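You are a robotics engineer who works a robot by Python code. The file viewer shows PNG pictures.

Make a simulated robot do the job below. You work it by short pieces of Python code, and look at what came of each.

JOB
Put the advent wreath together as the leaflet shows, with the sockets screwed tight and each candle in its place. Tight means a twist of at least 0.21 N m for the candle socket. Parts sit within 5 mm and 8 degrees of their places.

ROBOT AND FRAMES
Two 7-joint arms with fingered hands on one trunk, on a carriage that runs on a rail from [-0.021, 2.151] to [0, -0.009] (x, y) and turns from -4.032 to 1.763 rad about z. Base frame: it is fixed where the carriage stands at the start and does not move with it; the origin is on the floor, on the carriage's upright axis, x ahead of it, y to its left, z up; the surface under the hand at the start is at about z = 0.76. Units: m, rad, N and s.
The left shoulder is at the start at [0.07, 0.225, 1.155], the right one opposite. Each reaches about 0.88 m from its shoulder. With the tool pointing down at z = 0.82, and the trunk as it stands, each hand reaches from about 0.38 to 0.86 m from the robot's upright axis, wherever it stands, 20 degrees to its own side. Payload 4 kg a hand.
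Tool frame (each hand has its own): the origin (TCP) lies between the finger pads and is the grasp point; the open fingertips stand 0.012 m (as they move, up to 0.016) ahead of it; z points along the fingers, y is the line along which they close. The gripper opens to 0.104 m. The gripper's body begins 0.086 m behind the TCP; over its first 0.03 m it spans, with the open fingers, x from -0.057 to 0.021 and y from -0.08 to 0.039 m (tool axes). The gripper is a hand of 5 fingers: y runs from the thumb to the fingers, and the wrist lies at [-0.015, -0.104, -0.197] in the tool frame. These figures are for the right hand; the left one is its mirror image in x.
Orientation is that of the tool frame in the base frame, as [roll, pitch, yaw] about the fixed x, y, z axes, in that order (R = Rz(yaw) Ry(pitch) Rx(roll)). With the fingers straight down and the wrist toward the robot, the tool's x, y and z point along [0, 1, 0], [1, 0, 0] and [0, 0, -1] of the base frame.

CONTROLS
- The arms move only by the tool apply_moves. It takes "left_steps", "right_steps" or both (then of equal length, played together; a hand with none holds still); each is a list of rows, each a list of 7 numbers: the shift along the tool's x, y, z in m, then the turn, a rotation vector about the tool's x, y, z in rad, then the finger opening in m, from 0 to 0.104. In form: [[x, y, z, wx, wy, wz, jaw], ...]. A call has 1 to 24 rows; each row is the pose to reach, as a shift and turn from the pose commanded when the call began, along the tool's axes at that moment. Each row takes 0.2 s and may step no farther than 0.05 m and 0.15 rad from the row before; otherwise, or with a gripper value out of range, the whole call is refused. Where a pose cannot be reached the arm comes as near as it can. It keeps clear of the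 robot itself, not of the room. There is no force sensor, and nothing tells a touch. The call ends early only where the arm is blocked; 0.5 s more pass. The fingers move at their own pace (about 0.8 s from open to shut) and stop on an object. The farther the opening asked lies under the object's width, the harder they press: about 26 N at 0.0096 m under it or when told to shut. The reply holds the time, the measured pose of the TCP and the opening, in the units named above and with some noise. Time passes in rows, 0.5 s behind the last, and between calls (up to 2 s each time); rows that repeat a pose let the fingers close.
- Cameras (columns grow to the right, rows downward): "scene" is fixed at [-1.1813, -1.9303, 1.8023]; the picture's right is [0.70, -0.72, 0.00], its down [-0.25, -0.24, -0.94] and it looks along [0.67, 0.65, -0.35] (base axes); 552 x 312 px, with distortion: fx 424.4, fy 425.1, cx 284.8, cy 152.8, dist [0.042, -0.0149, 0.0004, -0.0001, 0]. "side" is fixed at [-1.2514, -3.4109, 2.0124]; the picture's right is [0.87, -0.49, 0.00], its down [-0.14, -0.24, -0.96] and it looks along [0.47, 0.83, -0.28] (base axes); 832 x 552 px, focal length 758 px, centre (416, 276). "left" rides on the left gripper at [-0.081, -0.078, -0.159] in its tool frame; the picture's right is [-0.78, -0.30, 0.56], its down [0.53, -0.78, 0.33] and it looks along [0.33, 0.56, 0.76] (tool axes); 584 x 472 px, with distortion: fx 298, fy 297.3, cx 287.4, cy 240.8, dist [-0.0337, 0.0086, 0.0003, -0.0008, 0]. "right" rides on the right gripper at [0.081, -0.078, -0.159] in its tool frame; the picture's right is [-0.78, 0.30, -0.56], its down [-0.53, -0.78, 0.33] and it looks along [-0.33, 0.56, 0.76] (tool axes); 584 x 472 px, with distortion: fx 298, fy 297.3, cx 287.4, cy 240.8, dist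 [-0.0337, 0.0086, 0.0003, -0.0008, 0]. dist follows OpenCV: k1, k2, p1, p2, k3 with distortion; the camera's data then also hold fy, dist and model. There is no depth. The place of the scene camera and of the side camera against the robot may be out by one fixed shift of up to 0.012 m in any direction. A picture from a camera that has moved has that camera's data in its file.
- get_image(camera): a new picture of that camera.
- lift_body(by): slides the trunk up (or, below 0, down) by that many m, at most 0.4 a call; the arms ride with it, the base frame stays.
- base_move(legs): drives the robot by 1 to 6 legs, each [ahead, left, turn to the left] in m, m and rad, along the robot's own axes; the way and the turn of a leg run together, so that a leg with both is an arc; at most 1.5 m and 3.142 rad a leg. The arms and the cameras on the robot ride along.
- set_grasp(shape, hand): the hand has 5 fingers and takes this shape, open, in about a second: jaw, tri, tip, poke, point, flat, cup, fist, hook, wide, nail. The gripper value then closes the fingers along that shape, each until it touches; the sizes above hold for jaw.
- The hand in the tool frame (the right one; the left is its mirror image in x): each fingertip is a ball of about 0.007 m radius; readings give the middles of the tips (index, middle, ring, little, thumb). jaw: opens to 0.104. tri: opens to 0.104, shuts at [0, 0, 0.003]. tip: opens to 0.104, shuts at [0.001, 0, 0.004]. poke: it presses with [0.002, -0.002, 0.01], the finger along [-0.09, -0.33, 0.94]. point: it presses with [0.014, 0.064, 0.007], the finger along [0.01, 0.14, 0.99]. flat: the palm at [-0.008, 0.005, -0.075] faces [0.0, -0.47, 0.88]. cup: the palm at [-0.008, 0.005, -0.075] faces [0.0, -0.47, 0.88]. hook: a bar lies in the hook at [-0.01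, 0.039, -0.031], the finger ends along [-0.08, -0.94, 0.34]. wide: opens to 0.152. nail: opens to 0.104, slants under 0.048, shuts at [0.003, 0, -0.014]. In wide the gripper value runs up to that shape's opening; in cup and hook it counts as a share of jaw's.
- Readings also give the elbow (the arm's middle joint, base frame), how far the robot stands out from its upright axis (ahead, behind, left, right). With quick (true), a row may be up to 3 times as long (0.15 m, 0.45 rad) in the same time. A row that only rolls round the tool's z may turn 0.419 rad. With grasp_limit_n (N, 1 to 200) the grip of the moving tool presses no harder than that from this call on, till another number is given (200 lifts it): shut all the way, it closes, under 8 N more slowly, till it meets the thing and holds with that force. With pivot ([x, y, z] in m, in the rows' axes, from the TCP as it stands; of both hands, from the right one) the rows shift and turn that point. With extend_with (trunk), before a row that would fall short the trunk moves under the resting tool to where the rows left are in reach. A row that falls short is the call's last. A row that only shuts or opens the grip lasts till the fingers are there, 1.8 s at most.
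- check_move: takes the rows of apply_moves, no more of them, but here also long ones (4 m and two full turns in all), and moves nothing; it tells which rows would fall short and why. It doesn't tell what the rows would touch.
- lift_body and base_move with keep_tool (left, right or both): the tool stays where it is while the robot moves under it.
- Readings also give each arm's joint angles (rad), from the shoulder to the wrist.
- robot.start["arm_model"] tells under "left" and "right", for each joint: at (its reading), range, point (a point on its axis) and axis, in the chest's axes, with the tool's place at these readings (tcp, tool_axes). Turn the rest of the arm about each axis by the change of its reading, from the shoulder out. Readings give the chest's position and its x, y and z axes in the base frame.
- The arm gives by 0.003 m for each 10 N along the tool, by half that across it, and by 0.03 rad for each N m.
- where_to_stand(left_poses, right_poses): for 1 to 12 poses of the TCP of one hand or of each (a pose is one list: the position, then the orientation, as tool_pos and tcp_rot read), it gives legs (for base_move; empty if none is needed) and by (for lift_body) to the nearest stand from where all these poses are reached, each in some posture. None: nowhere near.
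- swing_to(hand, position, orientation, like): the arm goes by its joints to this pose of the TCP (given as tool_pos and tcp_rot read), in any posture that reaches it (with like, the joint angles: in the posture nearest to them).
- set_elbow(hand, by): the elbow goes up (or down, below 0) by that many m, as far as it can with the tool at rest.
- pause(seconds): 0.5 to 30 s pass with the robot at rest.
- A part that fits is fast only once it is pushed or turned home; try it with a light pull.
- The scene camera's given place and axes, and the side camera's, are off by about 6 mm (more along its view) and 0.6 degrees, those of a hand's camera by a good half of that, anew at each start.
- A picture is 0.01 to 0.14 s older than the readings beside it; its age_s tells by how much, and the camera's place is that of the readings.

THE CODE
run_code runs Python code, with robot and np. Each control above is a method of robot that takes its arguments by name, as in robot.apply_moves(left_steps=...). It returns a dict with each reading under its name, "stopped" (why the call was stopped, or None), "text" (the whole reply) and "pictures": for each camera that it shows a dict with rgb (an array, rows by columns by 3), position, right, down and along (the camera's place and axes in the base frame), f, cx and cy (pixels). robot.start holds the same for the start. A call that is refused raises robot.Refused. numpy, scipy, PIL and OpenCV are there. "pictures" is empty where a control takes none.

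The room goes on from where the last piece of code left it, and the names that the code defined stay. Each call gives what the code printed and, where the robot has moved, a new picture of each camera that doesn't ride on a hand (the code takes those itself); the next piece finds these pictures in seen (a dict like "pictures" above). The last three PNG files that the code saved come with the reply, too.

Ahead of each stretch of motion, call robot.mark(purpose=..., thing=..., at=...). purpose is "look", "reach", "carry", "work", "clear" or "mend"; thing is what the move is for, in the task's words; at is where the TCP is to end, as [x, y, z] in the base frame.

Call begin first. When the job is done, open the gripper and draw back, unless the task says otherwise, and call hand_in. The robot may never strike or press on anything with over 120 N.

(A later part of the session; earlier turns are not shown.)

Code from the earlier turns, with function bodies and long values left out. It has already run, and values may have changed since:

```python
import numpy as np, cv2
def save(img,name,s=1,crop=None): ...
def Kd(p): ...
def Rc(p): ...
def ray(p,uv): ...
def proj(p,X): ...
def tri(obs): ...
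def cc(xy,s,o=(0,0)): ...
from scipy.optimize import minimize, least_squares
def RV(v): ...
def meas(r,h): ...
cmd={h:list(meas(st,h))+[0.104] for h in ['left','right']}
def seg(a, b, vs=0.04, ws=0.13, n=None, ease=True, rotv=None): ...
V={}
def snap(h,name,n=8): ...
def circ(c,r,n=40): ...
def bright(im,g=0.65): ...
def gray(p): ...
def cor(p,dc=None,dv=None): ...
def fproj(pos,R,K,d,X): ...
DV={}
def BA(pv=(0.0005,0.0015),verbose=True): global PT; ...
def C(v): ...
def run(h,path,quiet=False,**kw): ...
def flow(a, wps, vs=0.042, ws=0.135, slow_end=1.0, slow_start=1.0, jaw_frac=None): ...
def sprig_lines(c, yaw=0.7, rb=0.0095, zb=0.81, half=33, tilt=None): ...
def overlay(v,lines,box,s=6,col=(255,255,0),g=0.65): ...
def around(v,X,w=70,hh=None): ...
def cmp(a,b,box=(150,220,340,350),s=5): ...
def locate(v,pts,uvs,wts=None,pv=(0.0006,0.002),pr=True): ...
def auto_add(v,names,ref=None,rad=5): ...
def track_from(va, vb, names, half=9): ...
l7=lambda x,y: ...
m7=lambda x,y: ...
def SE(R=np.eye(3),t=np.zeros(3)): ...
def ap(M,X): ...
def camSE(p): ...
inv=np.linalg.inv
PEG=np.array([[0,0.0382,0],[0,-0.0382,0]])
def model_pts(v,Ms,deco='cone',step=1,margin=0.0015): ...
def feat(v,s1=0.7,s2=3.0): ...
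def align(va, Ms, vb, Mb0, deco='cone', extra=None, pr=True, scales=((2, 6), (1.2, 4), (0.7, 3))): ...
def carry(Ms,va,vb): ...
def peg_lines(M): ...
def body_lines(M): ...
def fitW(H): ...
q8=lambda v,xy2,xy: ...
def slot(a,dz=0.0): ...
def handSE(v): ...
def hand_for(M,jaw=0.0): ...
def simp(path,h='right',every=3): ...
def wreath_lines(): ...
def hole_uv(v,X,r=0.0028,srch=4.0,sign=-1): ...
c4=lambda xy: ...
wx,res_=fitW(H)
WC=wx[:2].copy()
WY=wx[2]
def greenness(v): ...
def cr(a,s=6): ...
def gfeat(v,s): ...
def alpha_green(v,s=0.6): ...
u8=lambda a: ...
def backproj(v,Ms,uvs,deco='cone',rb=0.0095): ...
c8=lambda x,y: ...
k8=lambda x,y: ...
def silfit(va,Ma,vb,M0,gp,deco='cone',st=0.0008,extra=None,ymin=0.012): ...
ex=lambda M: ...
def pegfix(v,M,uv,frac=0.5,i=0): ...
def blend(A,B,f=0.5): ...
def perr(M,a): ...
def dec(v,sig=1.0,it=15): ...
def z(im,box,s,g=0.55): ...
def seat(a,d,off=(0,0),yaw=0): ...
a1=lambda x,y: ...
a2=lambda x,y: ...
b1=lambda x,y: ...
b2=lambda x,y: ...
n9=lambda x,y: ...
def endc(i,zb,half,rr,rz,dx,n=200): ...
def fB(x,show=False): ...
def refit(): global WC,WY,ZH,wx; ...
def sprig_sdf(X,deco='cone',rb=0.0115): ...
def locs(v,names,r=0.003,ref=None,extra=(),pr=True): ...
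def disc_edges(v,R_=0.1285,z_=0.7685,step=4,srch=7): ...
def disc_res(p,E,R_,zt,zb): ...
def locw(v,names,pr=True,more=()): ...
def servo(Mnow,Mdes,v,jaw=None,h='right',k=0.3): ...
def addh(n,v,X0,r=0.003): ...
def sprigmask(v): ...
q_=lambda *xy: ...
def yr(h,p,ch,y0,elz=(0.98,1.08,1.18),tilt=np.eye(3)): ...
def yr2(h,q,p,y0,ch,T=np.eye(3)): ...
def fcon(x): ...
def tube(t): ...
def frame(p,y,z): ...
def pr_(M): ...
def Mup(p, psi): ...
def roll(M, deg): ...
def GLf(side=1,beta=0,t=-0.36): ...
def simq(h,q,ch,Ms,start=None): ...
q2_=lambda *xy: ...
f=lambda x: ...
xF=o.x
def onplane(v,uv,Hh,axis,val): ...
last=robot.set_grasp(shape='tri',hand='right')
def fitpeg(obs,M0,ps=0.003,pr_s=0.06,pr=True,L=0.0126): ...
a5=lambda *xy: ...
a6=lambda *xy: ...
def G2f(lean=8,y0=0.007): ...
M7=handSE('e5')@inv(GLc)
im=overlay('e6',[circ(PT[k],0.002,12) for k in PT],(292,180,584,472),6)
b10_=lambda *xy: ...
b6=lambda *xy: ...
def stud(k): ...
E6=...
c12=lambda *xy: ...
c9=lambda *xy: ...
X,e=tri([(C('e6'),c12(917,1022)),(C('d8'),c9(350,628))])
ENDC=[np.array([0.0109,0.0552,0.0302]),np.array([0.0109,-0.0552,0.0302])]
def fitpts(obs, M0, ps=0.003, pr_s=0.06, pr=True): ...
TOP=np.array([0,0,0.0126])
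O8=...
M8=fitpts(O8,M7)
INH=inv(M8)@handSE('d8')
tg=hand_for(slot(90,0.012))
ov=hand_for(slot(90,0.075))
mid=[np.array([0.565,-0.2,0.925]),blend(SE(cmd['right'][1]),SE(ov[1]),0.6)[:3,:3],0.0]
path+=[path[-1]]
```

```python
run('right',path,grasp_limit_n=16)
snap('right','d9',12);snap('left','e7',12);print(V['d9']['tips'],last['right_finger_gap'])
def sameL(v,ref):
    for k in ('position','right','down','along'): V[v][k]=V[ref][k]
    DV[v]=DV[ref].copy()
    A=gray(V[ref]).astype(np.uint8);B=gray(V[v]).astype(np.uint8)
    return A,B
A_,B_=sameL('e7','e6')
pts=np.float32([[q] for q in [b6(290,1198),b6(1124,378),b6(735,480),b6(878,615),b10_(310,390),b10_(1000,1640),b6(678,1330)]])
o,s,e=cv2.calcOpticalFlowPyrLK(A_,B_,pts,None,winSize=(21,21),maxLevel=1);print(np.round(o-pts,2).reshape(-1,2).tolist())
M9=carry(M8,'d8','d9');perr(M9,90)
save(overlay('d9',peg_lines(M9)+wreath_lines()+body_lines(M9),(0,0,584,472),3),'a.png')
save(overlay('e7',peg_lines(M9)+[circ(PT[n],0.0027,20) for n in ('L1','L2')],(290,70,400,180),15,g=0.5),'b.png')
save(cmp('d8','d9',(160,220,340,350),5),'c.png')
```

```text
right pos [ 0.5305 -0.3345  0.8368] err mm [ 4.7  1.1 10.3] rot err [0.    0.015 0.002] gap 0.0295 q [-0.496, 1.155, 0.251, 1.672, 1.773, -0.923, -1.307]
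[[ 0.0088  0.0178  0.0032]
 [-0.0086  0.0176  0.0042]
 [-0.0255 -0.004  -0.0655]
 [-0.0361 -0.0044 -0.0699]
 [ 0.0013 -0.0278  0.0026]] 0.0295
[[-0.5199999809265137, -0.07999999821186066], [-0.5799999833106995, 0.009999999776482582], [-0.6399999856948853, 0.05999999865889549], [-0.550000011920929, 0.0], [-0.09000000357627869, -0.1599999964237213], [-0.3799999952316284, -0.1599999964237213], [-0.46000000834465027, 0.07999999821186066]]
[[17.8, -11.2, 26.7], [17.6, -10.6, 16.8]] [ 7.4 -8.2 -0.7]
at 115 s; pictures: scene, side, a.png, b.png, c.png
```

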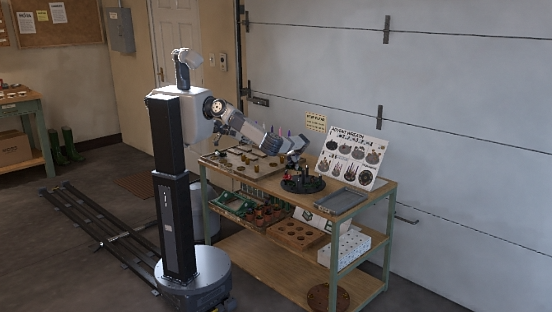

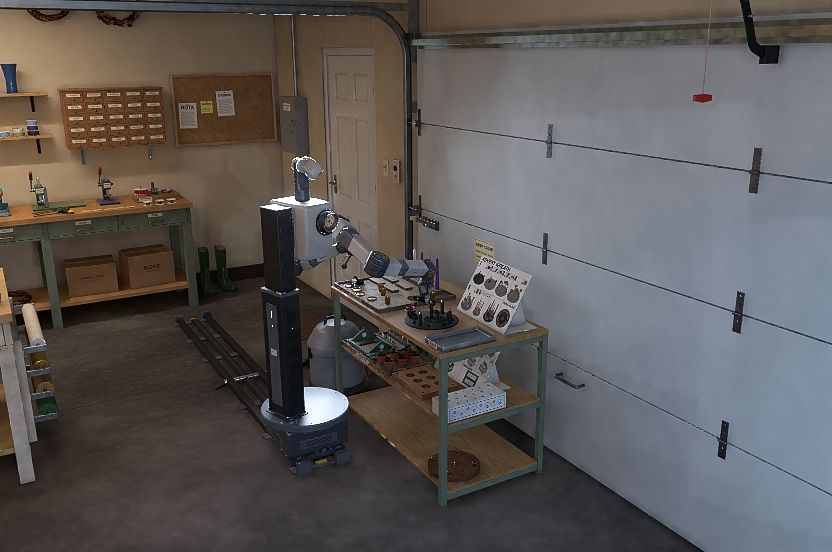

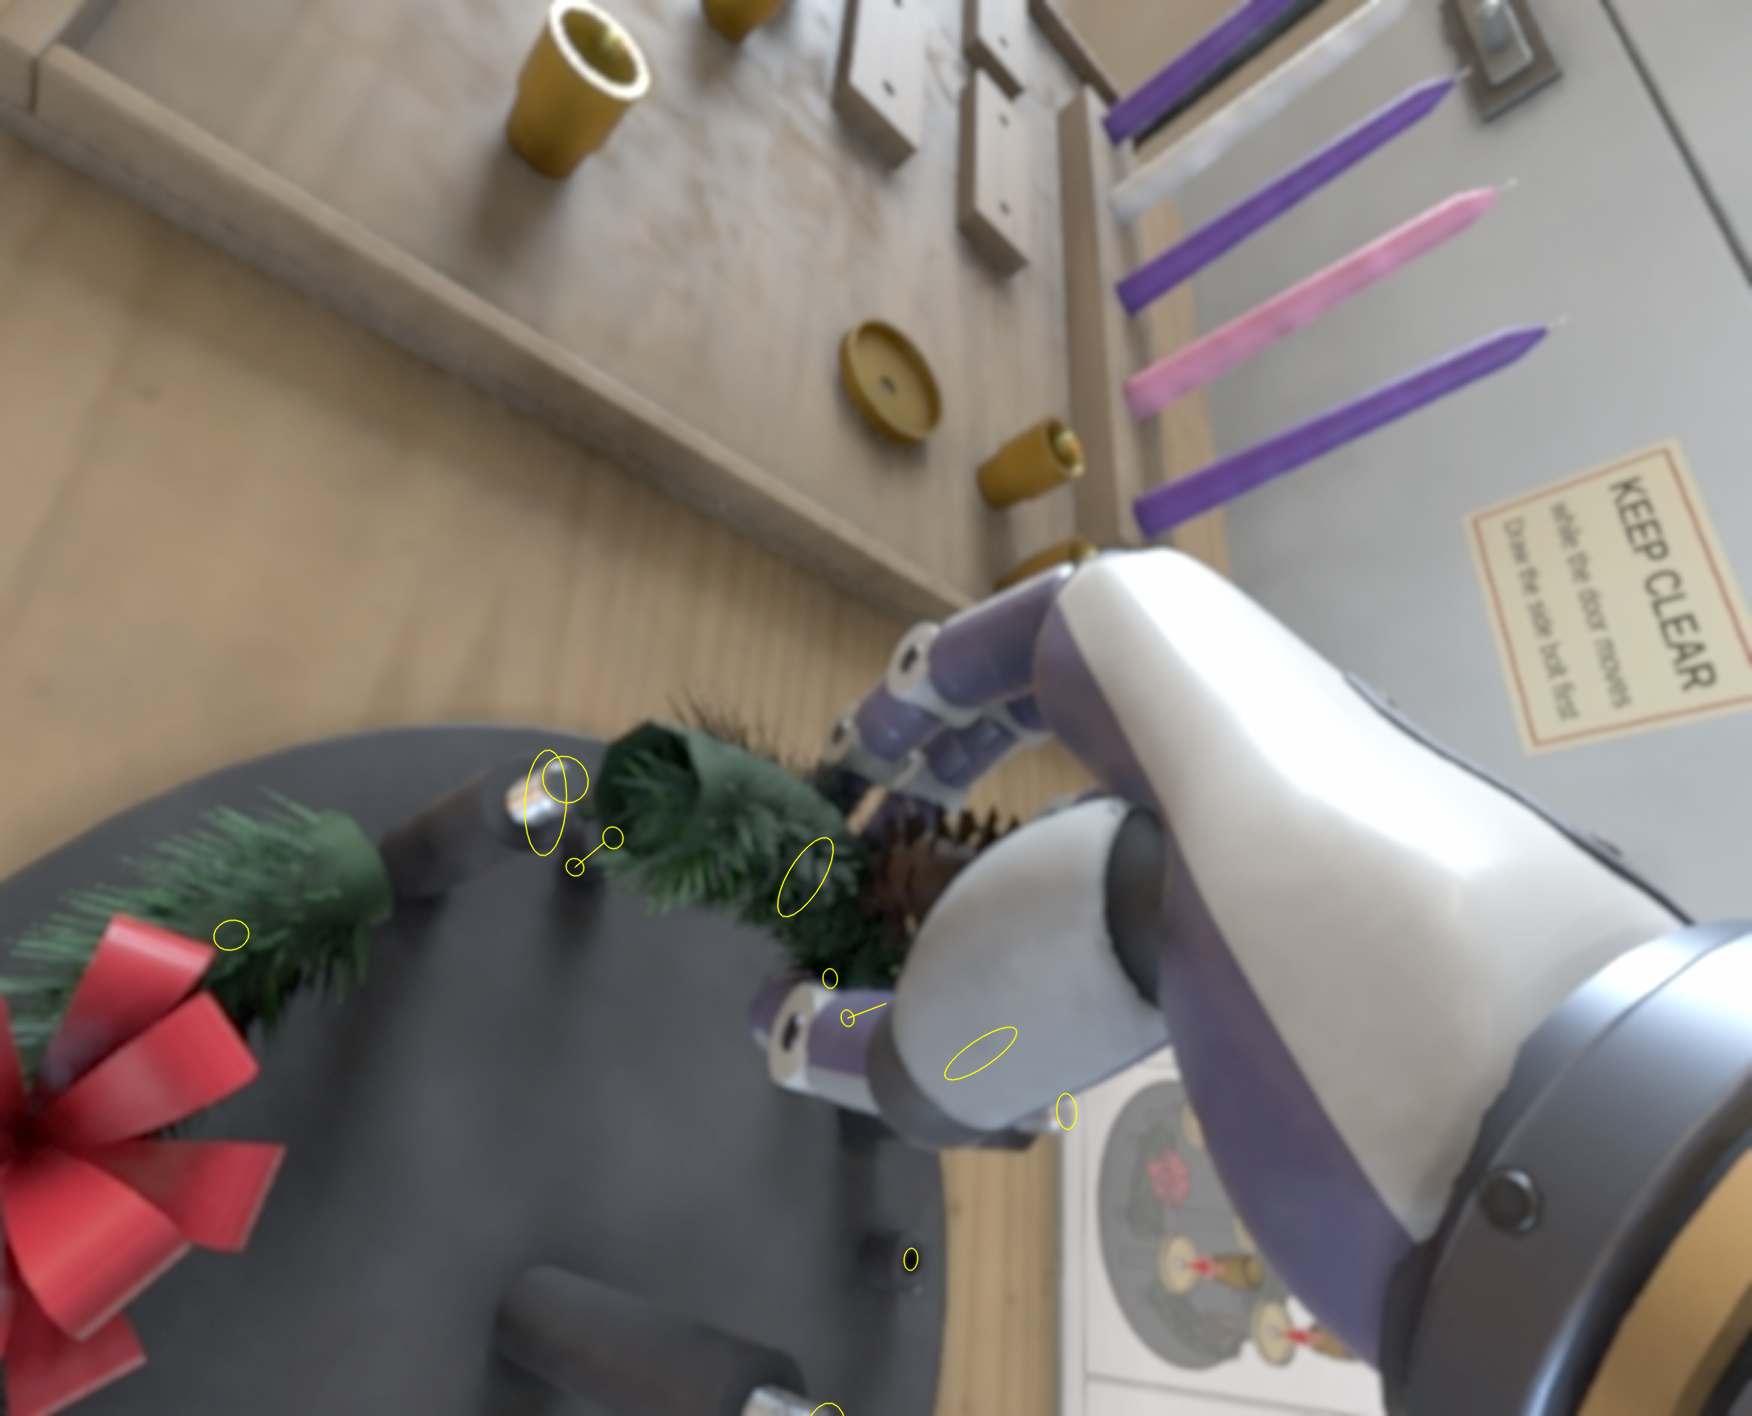

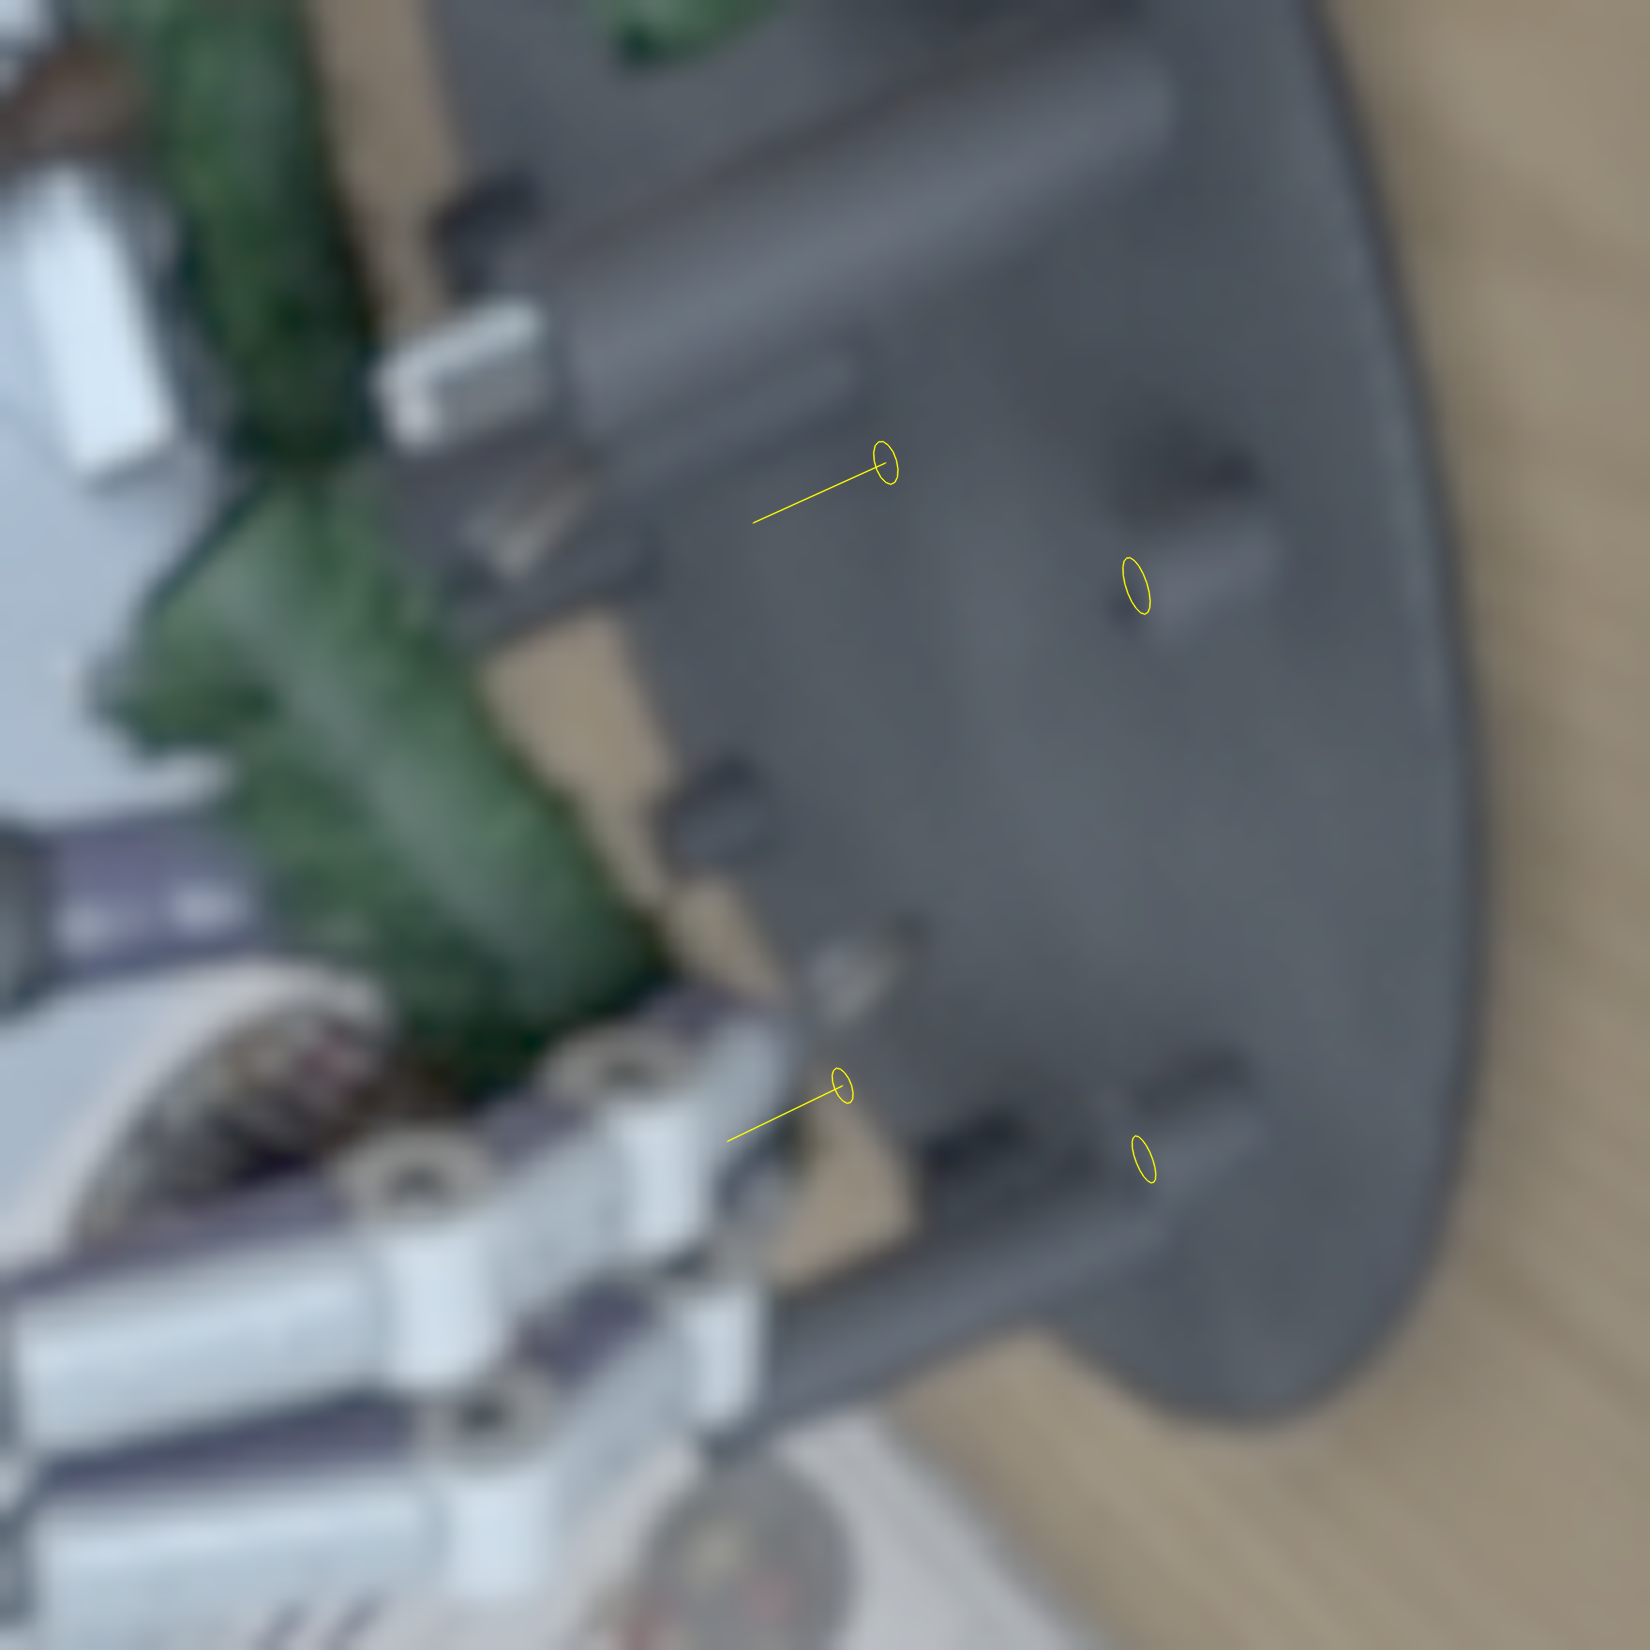

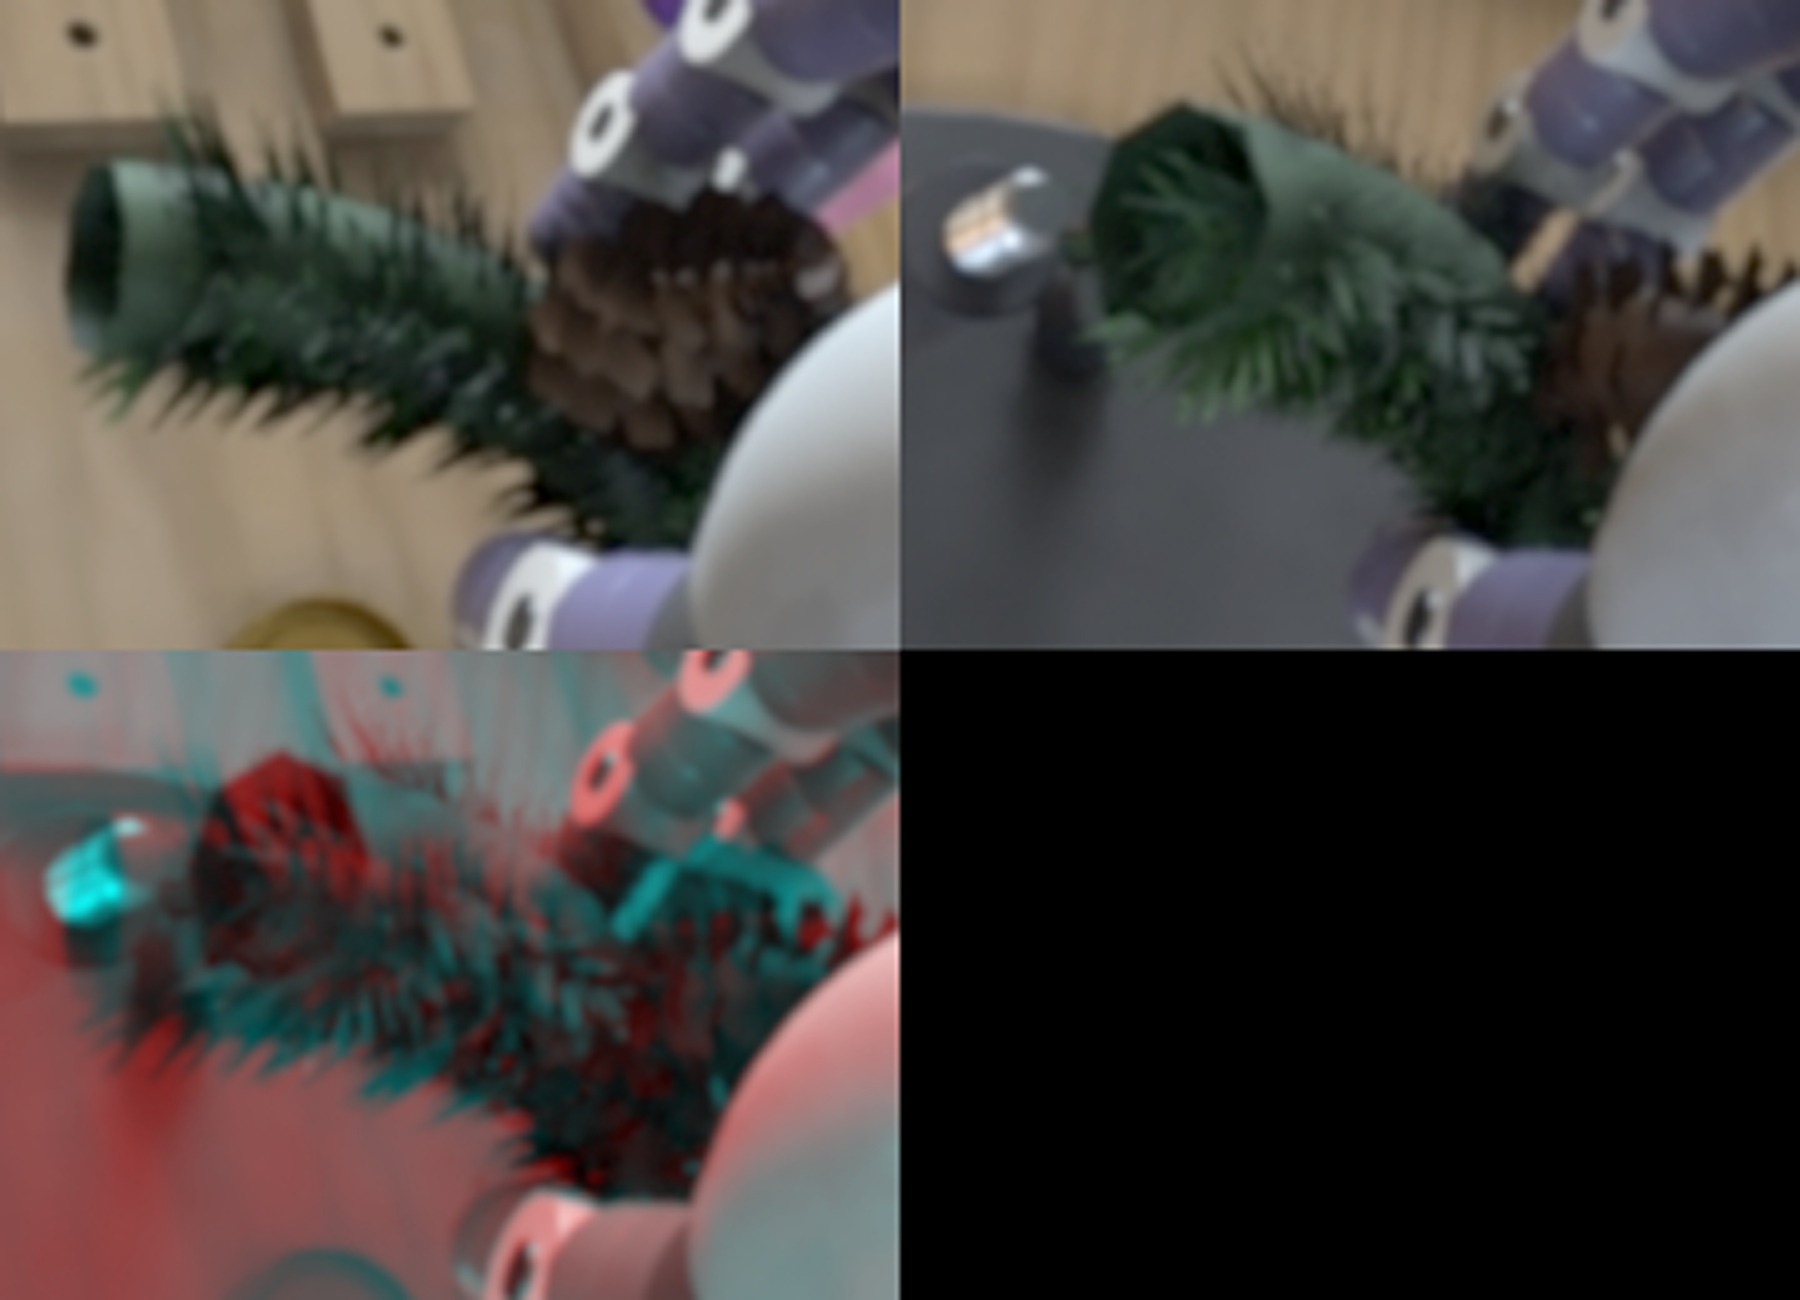

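```python
p_,R_=meas(last,'right');up=[np.array([p_[0],p_[1],p_[2]+0.03]),cmd['right'][1],0.0]
robot.mark(purpose='mend',thing='pine cone sprig (lift it off the post)',at=[float(x) for x in up[0]])
run('right',seg(cmd['right'],up,n=3),grasp_limit_n=16)
snap('right','d10',12);snap('left','e8',12);print(V['d10']['tips'],last['right_finger_gap'])
def tieL(v,ref='e6',pr=True):
    A,B=sameL(v,ref)
    names=[b6(290,1198),b6(440,1566),b6(1124,378),b6(735,480),b6(878,615),b10_(310,390),b10_(1000,1640),b10_(600,10),b6(678,1330),(440,124),(500,95),(250,33)]
    pts=np.float32([[q] for q in names]);o,s,e=cv2.calcOpticalFlowPyrLK(A,B,pts,None,winSize=(17,17),maxLevel=1)
    dist=[0.40,0.38,0.32,0.42,0.37,0.55,0.55,0.55,0.76,0.22,0.24,2.5];X=[]
    for q,d in zip(names,dist): o_,v_=ray(C(ref),q);X.append(o_+v_*d)
    ok=(np.linalg.norm(o-pts,axis=2)[:,0]<3)&(e[:,0]<12);X=np.array(X)[ok];U=o[ok,0]
    def f(d):
        p=cor(V[v],dv=DV[ref]+d);return np.r_[((fproj(p['position'],Rc(p),*Kd(p),X)-U)/0.1).ravel(),d/np.array([.001]*3+[.002]*3)]
    r=least_squares(f,np.zeros(6),x_scale=1e-3,loss='soft_l1');DV[v]=DV[ref]+r.x
    if pr: print(v,'n',ok.sum(),'d',np.round(r.x*1e3,2),'rms',np.round(np.median(np.abs(r.fun[:-6]))*0.1,2))
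tieL('e7');tieL('e8')
save(bright(V['d10']['rgb'],0.5),'a.png',7,(130,200,370,420))
save(overlay('e8',[circ(PT[n],0.0027,20) for n in ('L1','L2')],(275,75,390,190),15,g=0.5),'b.png')
save(overlay('d10',wreath_lines(),(0,0,584,472),3),'c.png')
```

```text
right pos [ 0.5292 -0.3321  0.8671] err mm [-1.3  2.4  0.3] rot err [-0.002  0.001  0.002] gap 0.029 q [-0.597, 1.18, 0.393, 1.744, 1.777, -0.948, -1.251]
[[ 0.0086  0.0182  0.005 ]
 [-0.0086  0.0176  0.0042]
 [-0.025  -0.0043 -0.0653]
 [-0.0369 -0.0048 -0.0706]
 [ 0.0007 -0.0278  0.0037]] 0.029
e7 n 12 d [ 0.49  0.2   0.2   0.12  0.47 -0.61] rms 0.06
e8 n 12 d [-0.    0.42  0.29  0.25 -0.69 -0.62] rms 0.09
at 116 s; pictures: scene, side, a.png, b.png, c.png
```

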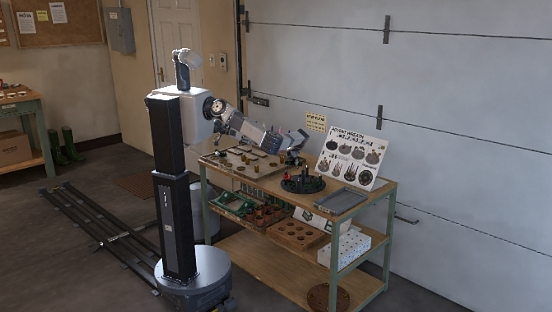

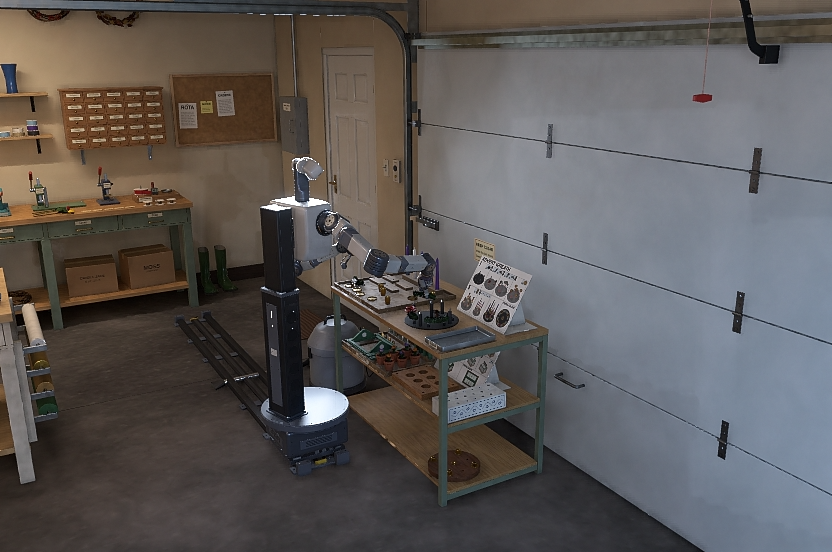

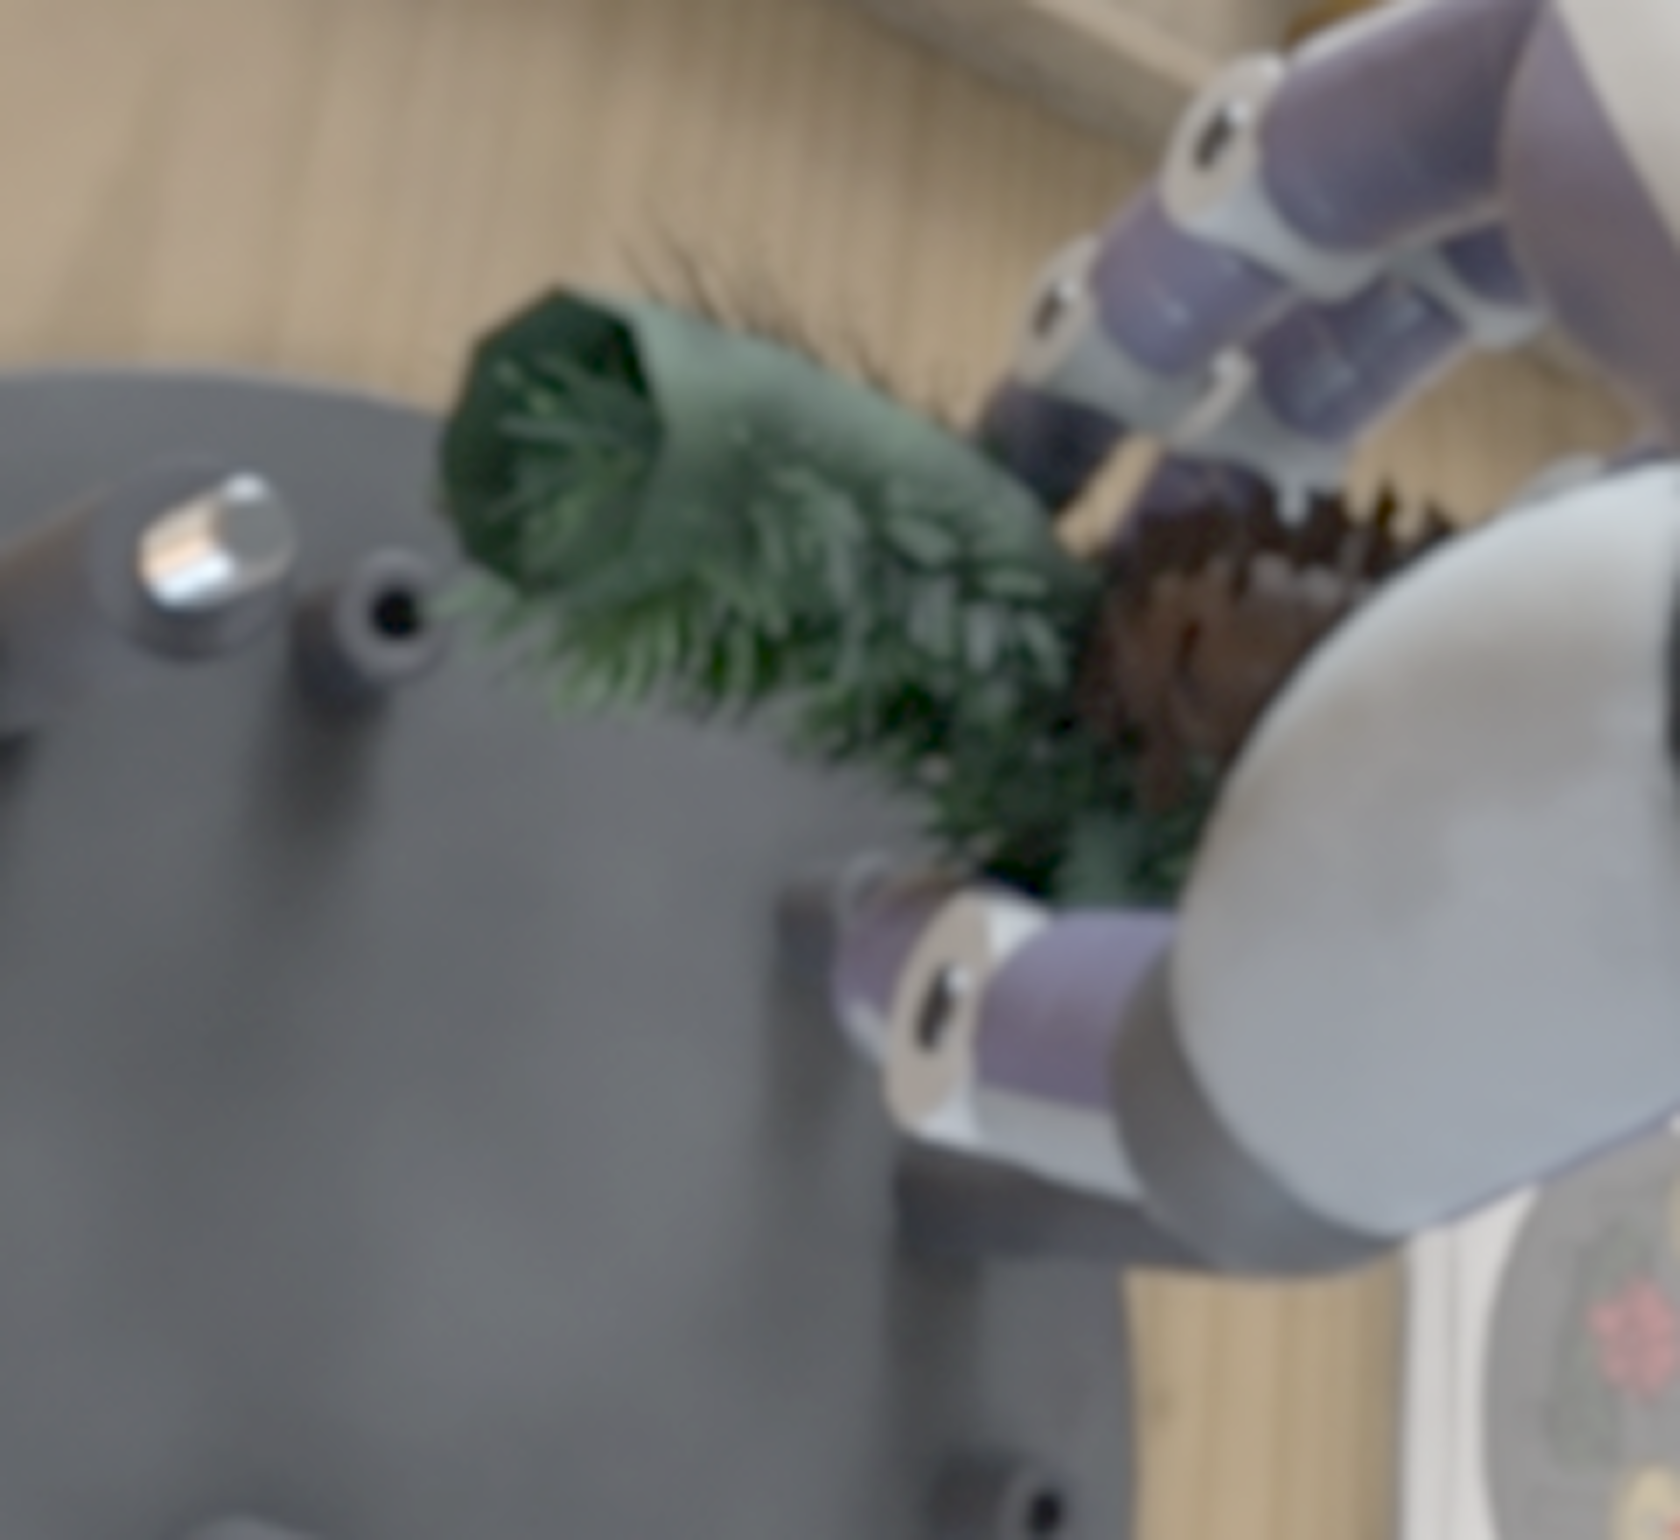

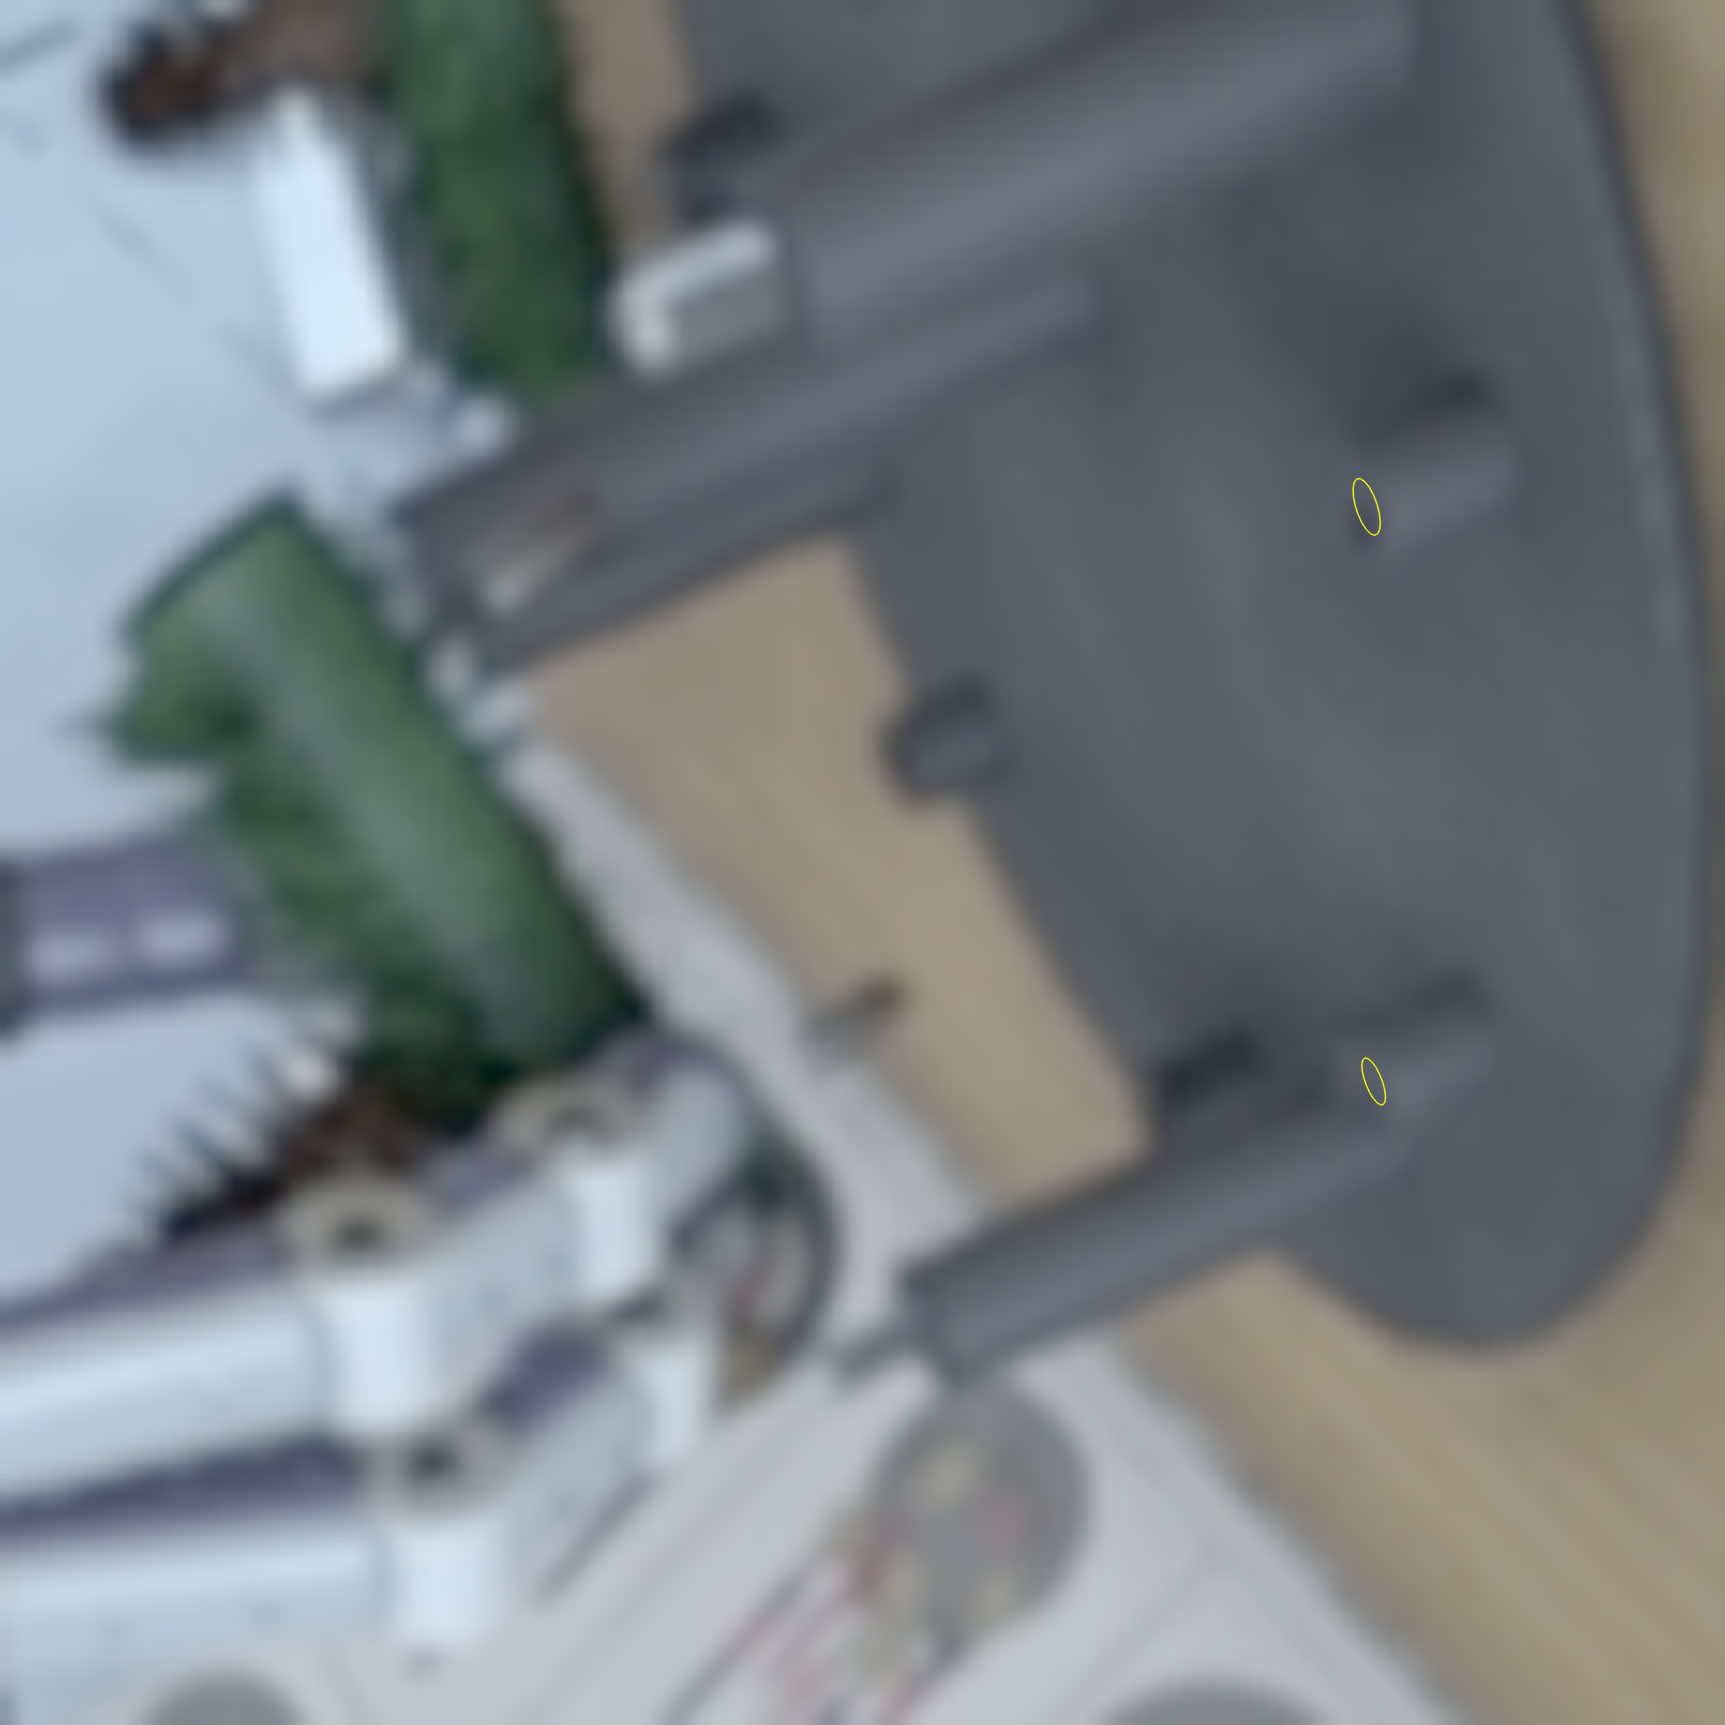

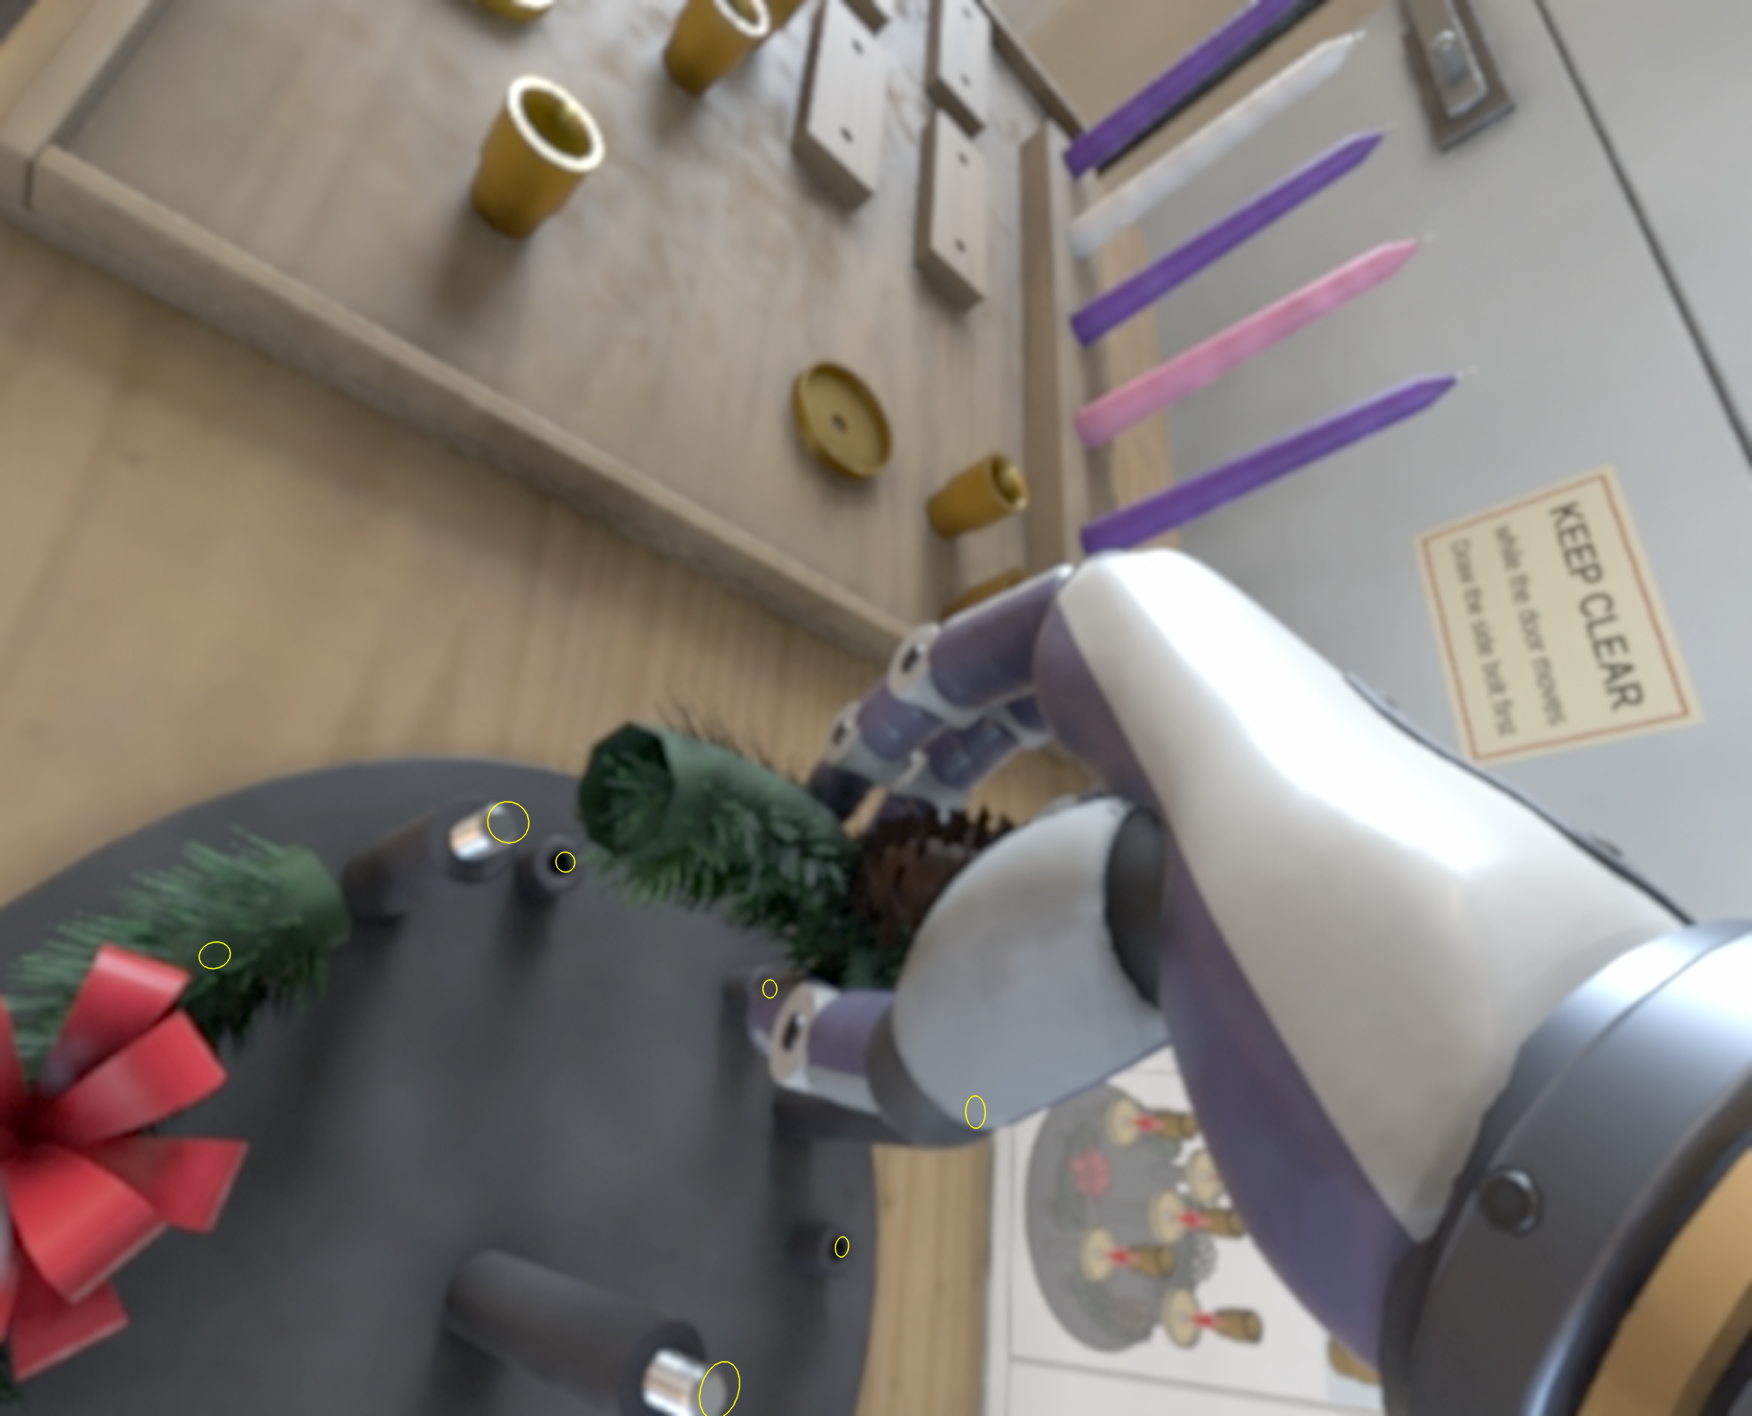

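```python
locw('d10',['L2','B2'],more=[(stud('NL'),cc((253,535),7,(130,200)))])
save(np.hstack([cv2.resize(bright(V['d10']['rgb'],0.4)[230:295,180:240],None,fx=15,fy=15,interpolation=cv2.INTER_CUBIC),cv2.resize(bright(V['d9']['rgb'],0.4)[230:295,185:245],None,fx=15,fy=15,interpolation=cv2.INTER_CUBIC)]),'a.png')
save(np.hstack([cv2.resize(bright(V['e6']['rgb'],0.35)[270:325,310:365],None,fx=16,fy=16,interpolation=cv2.INTER_CUBIC),cv2.resize(bright(V['d3']['rgb'],0.4)[190:245,160:215],None,fx=16,fy=16,interpolation=cv2.INTER_CUBIC)]),'b.png')
```

```text
d10 dv [ 0.61 -1.22  1.58 -3.88  1.56 -0.09] res [0.09, 0.14, 0.09, 0.03, -0.02, -0.82] edge 19 0.17
at 116 s; pictures: a.png, b.png
```

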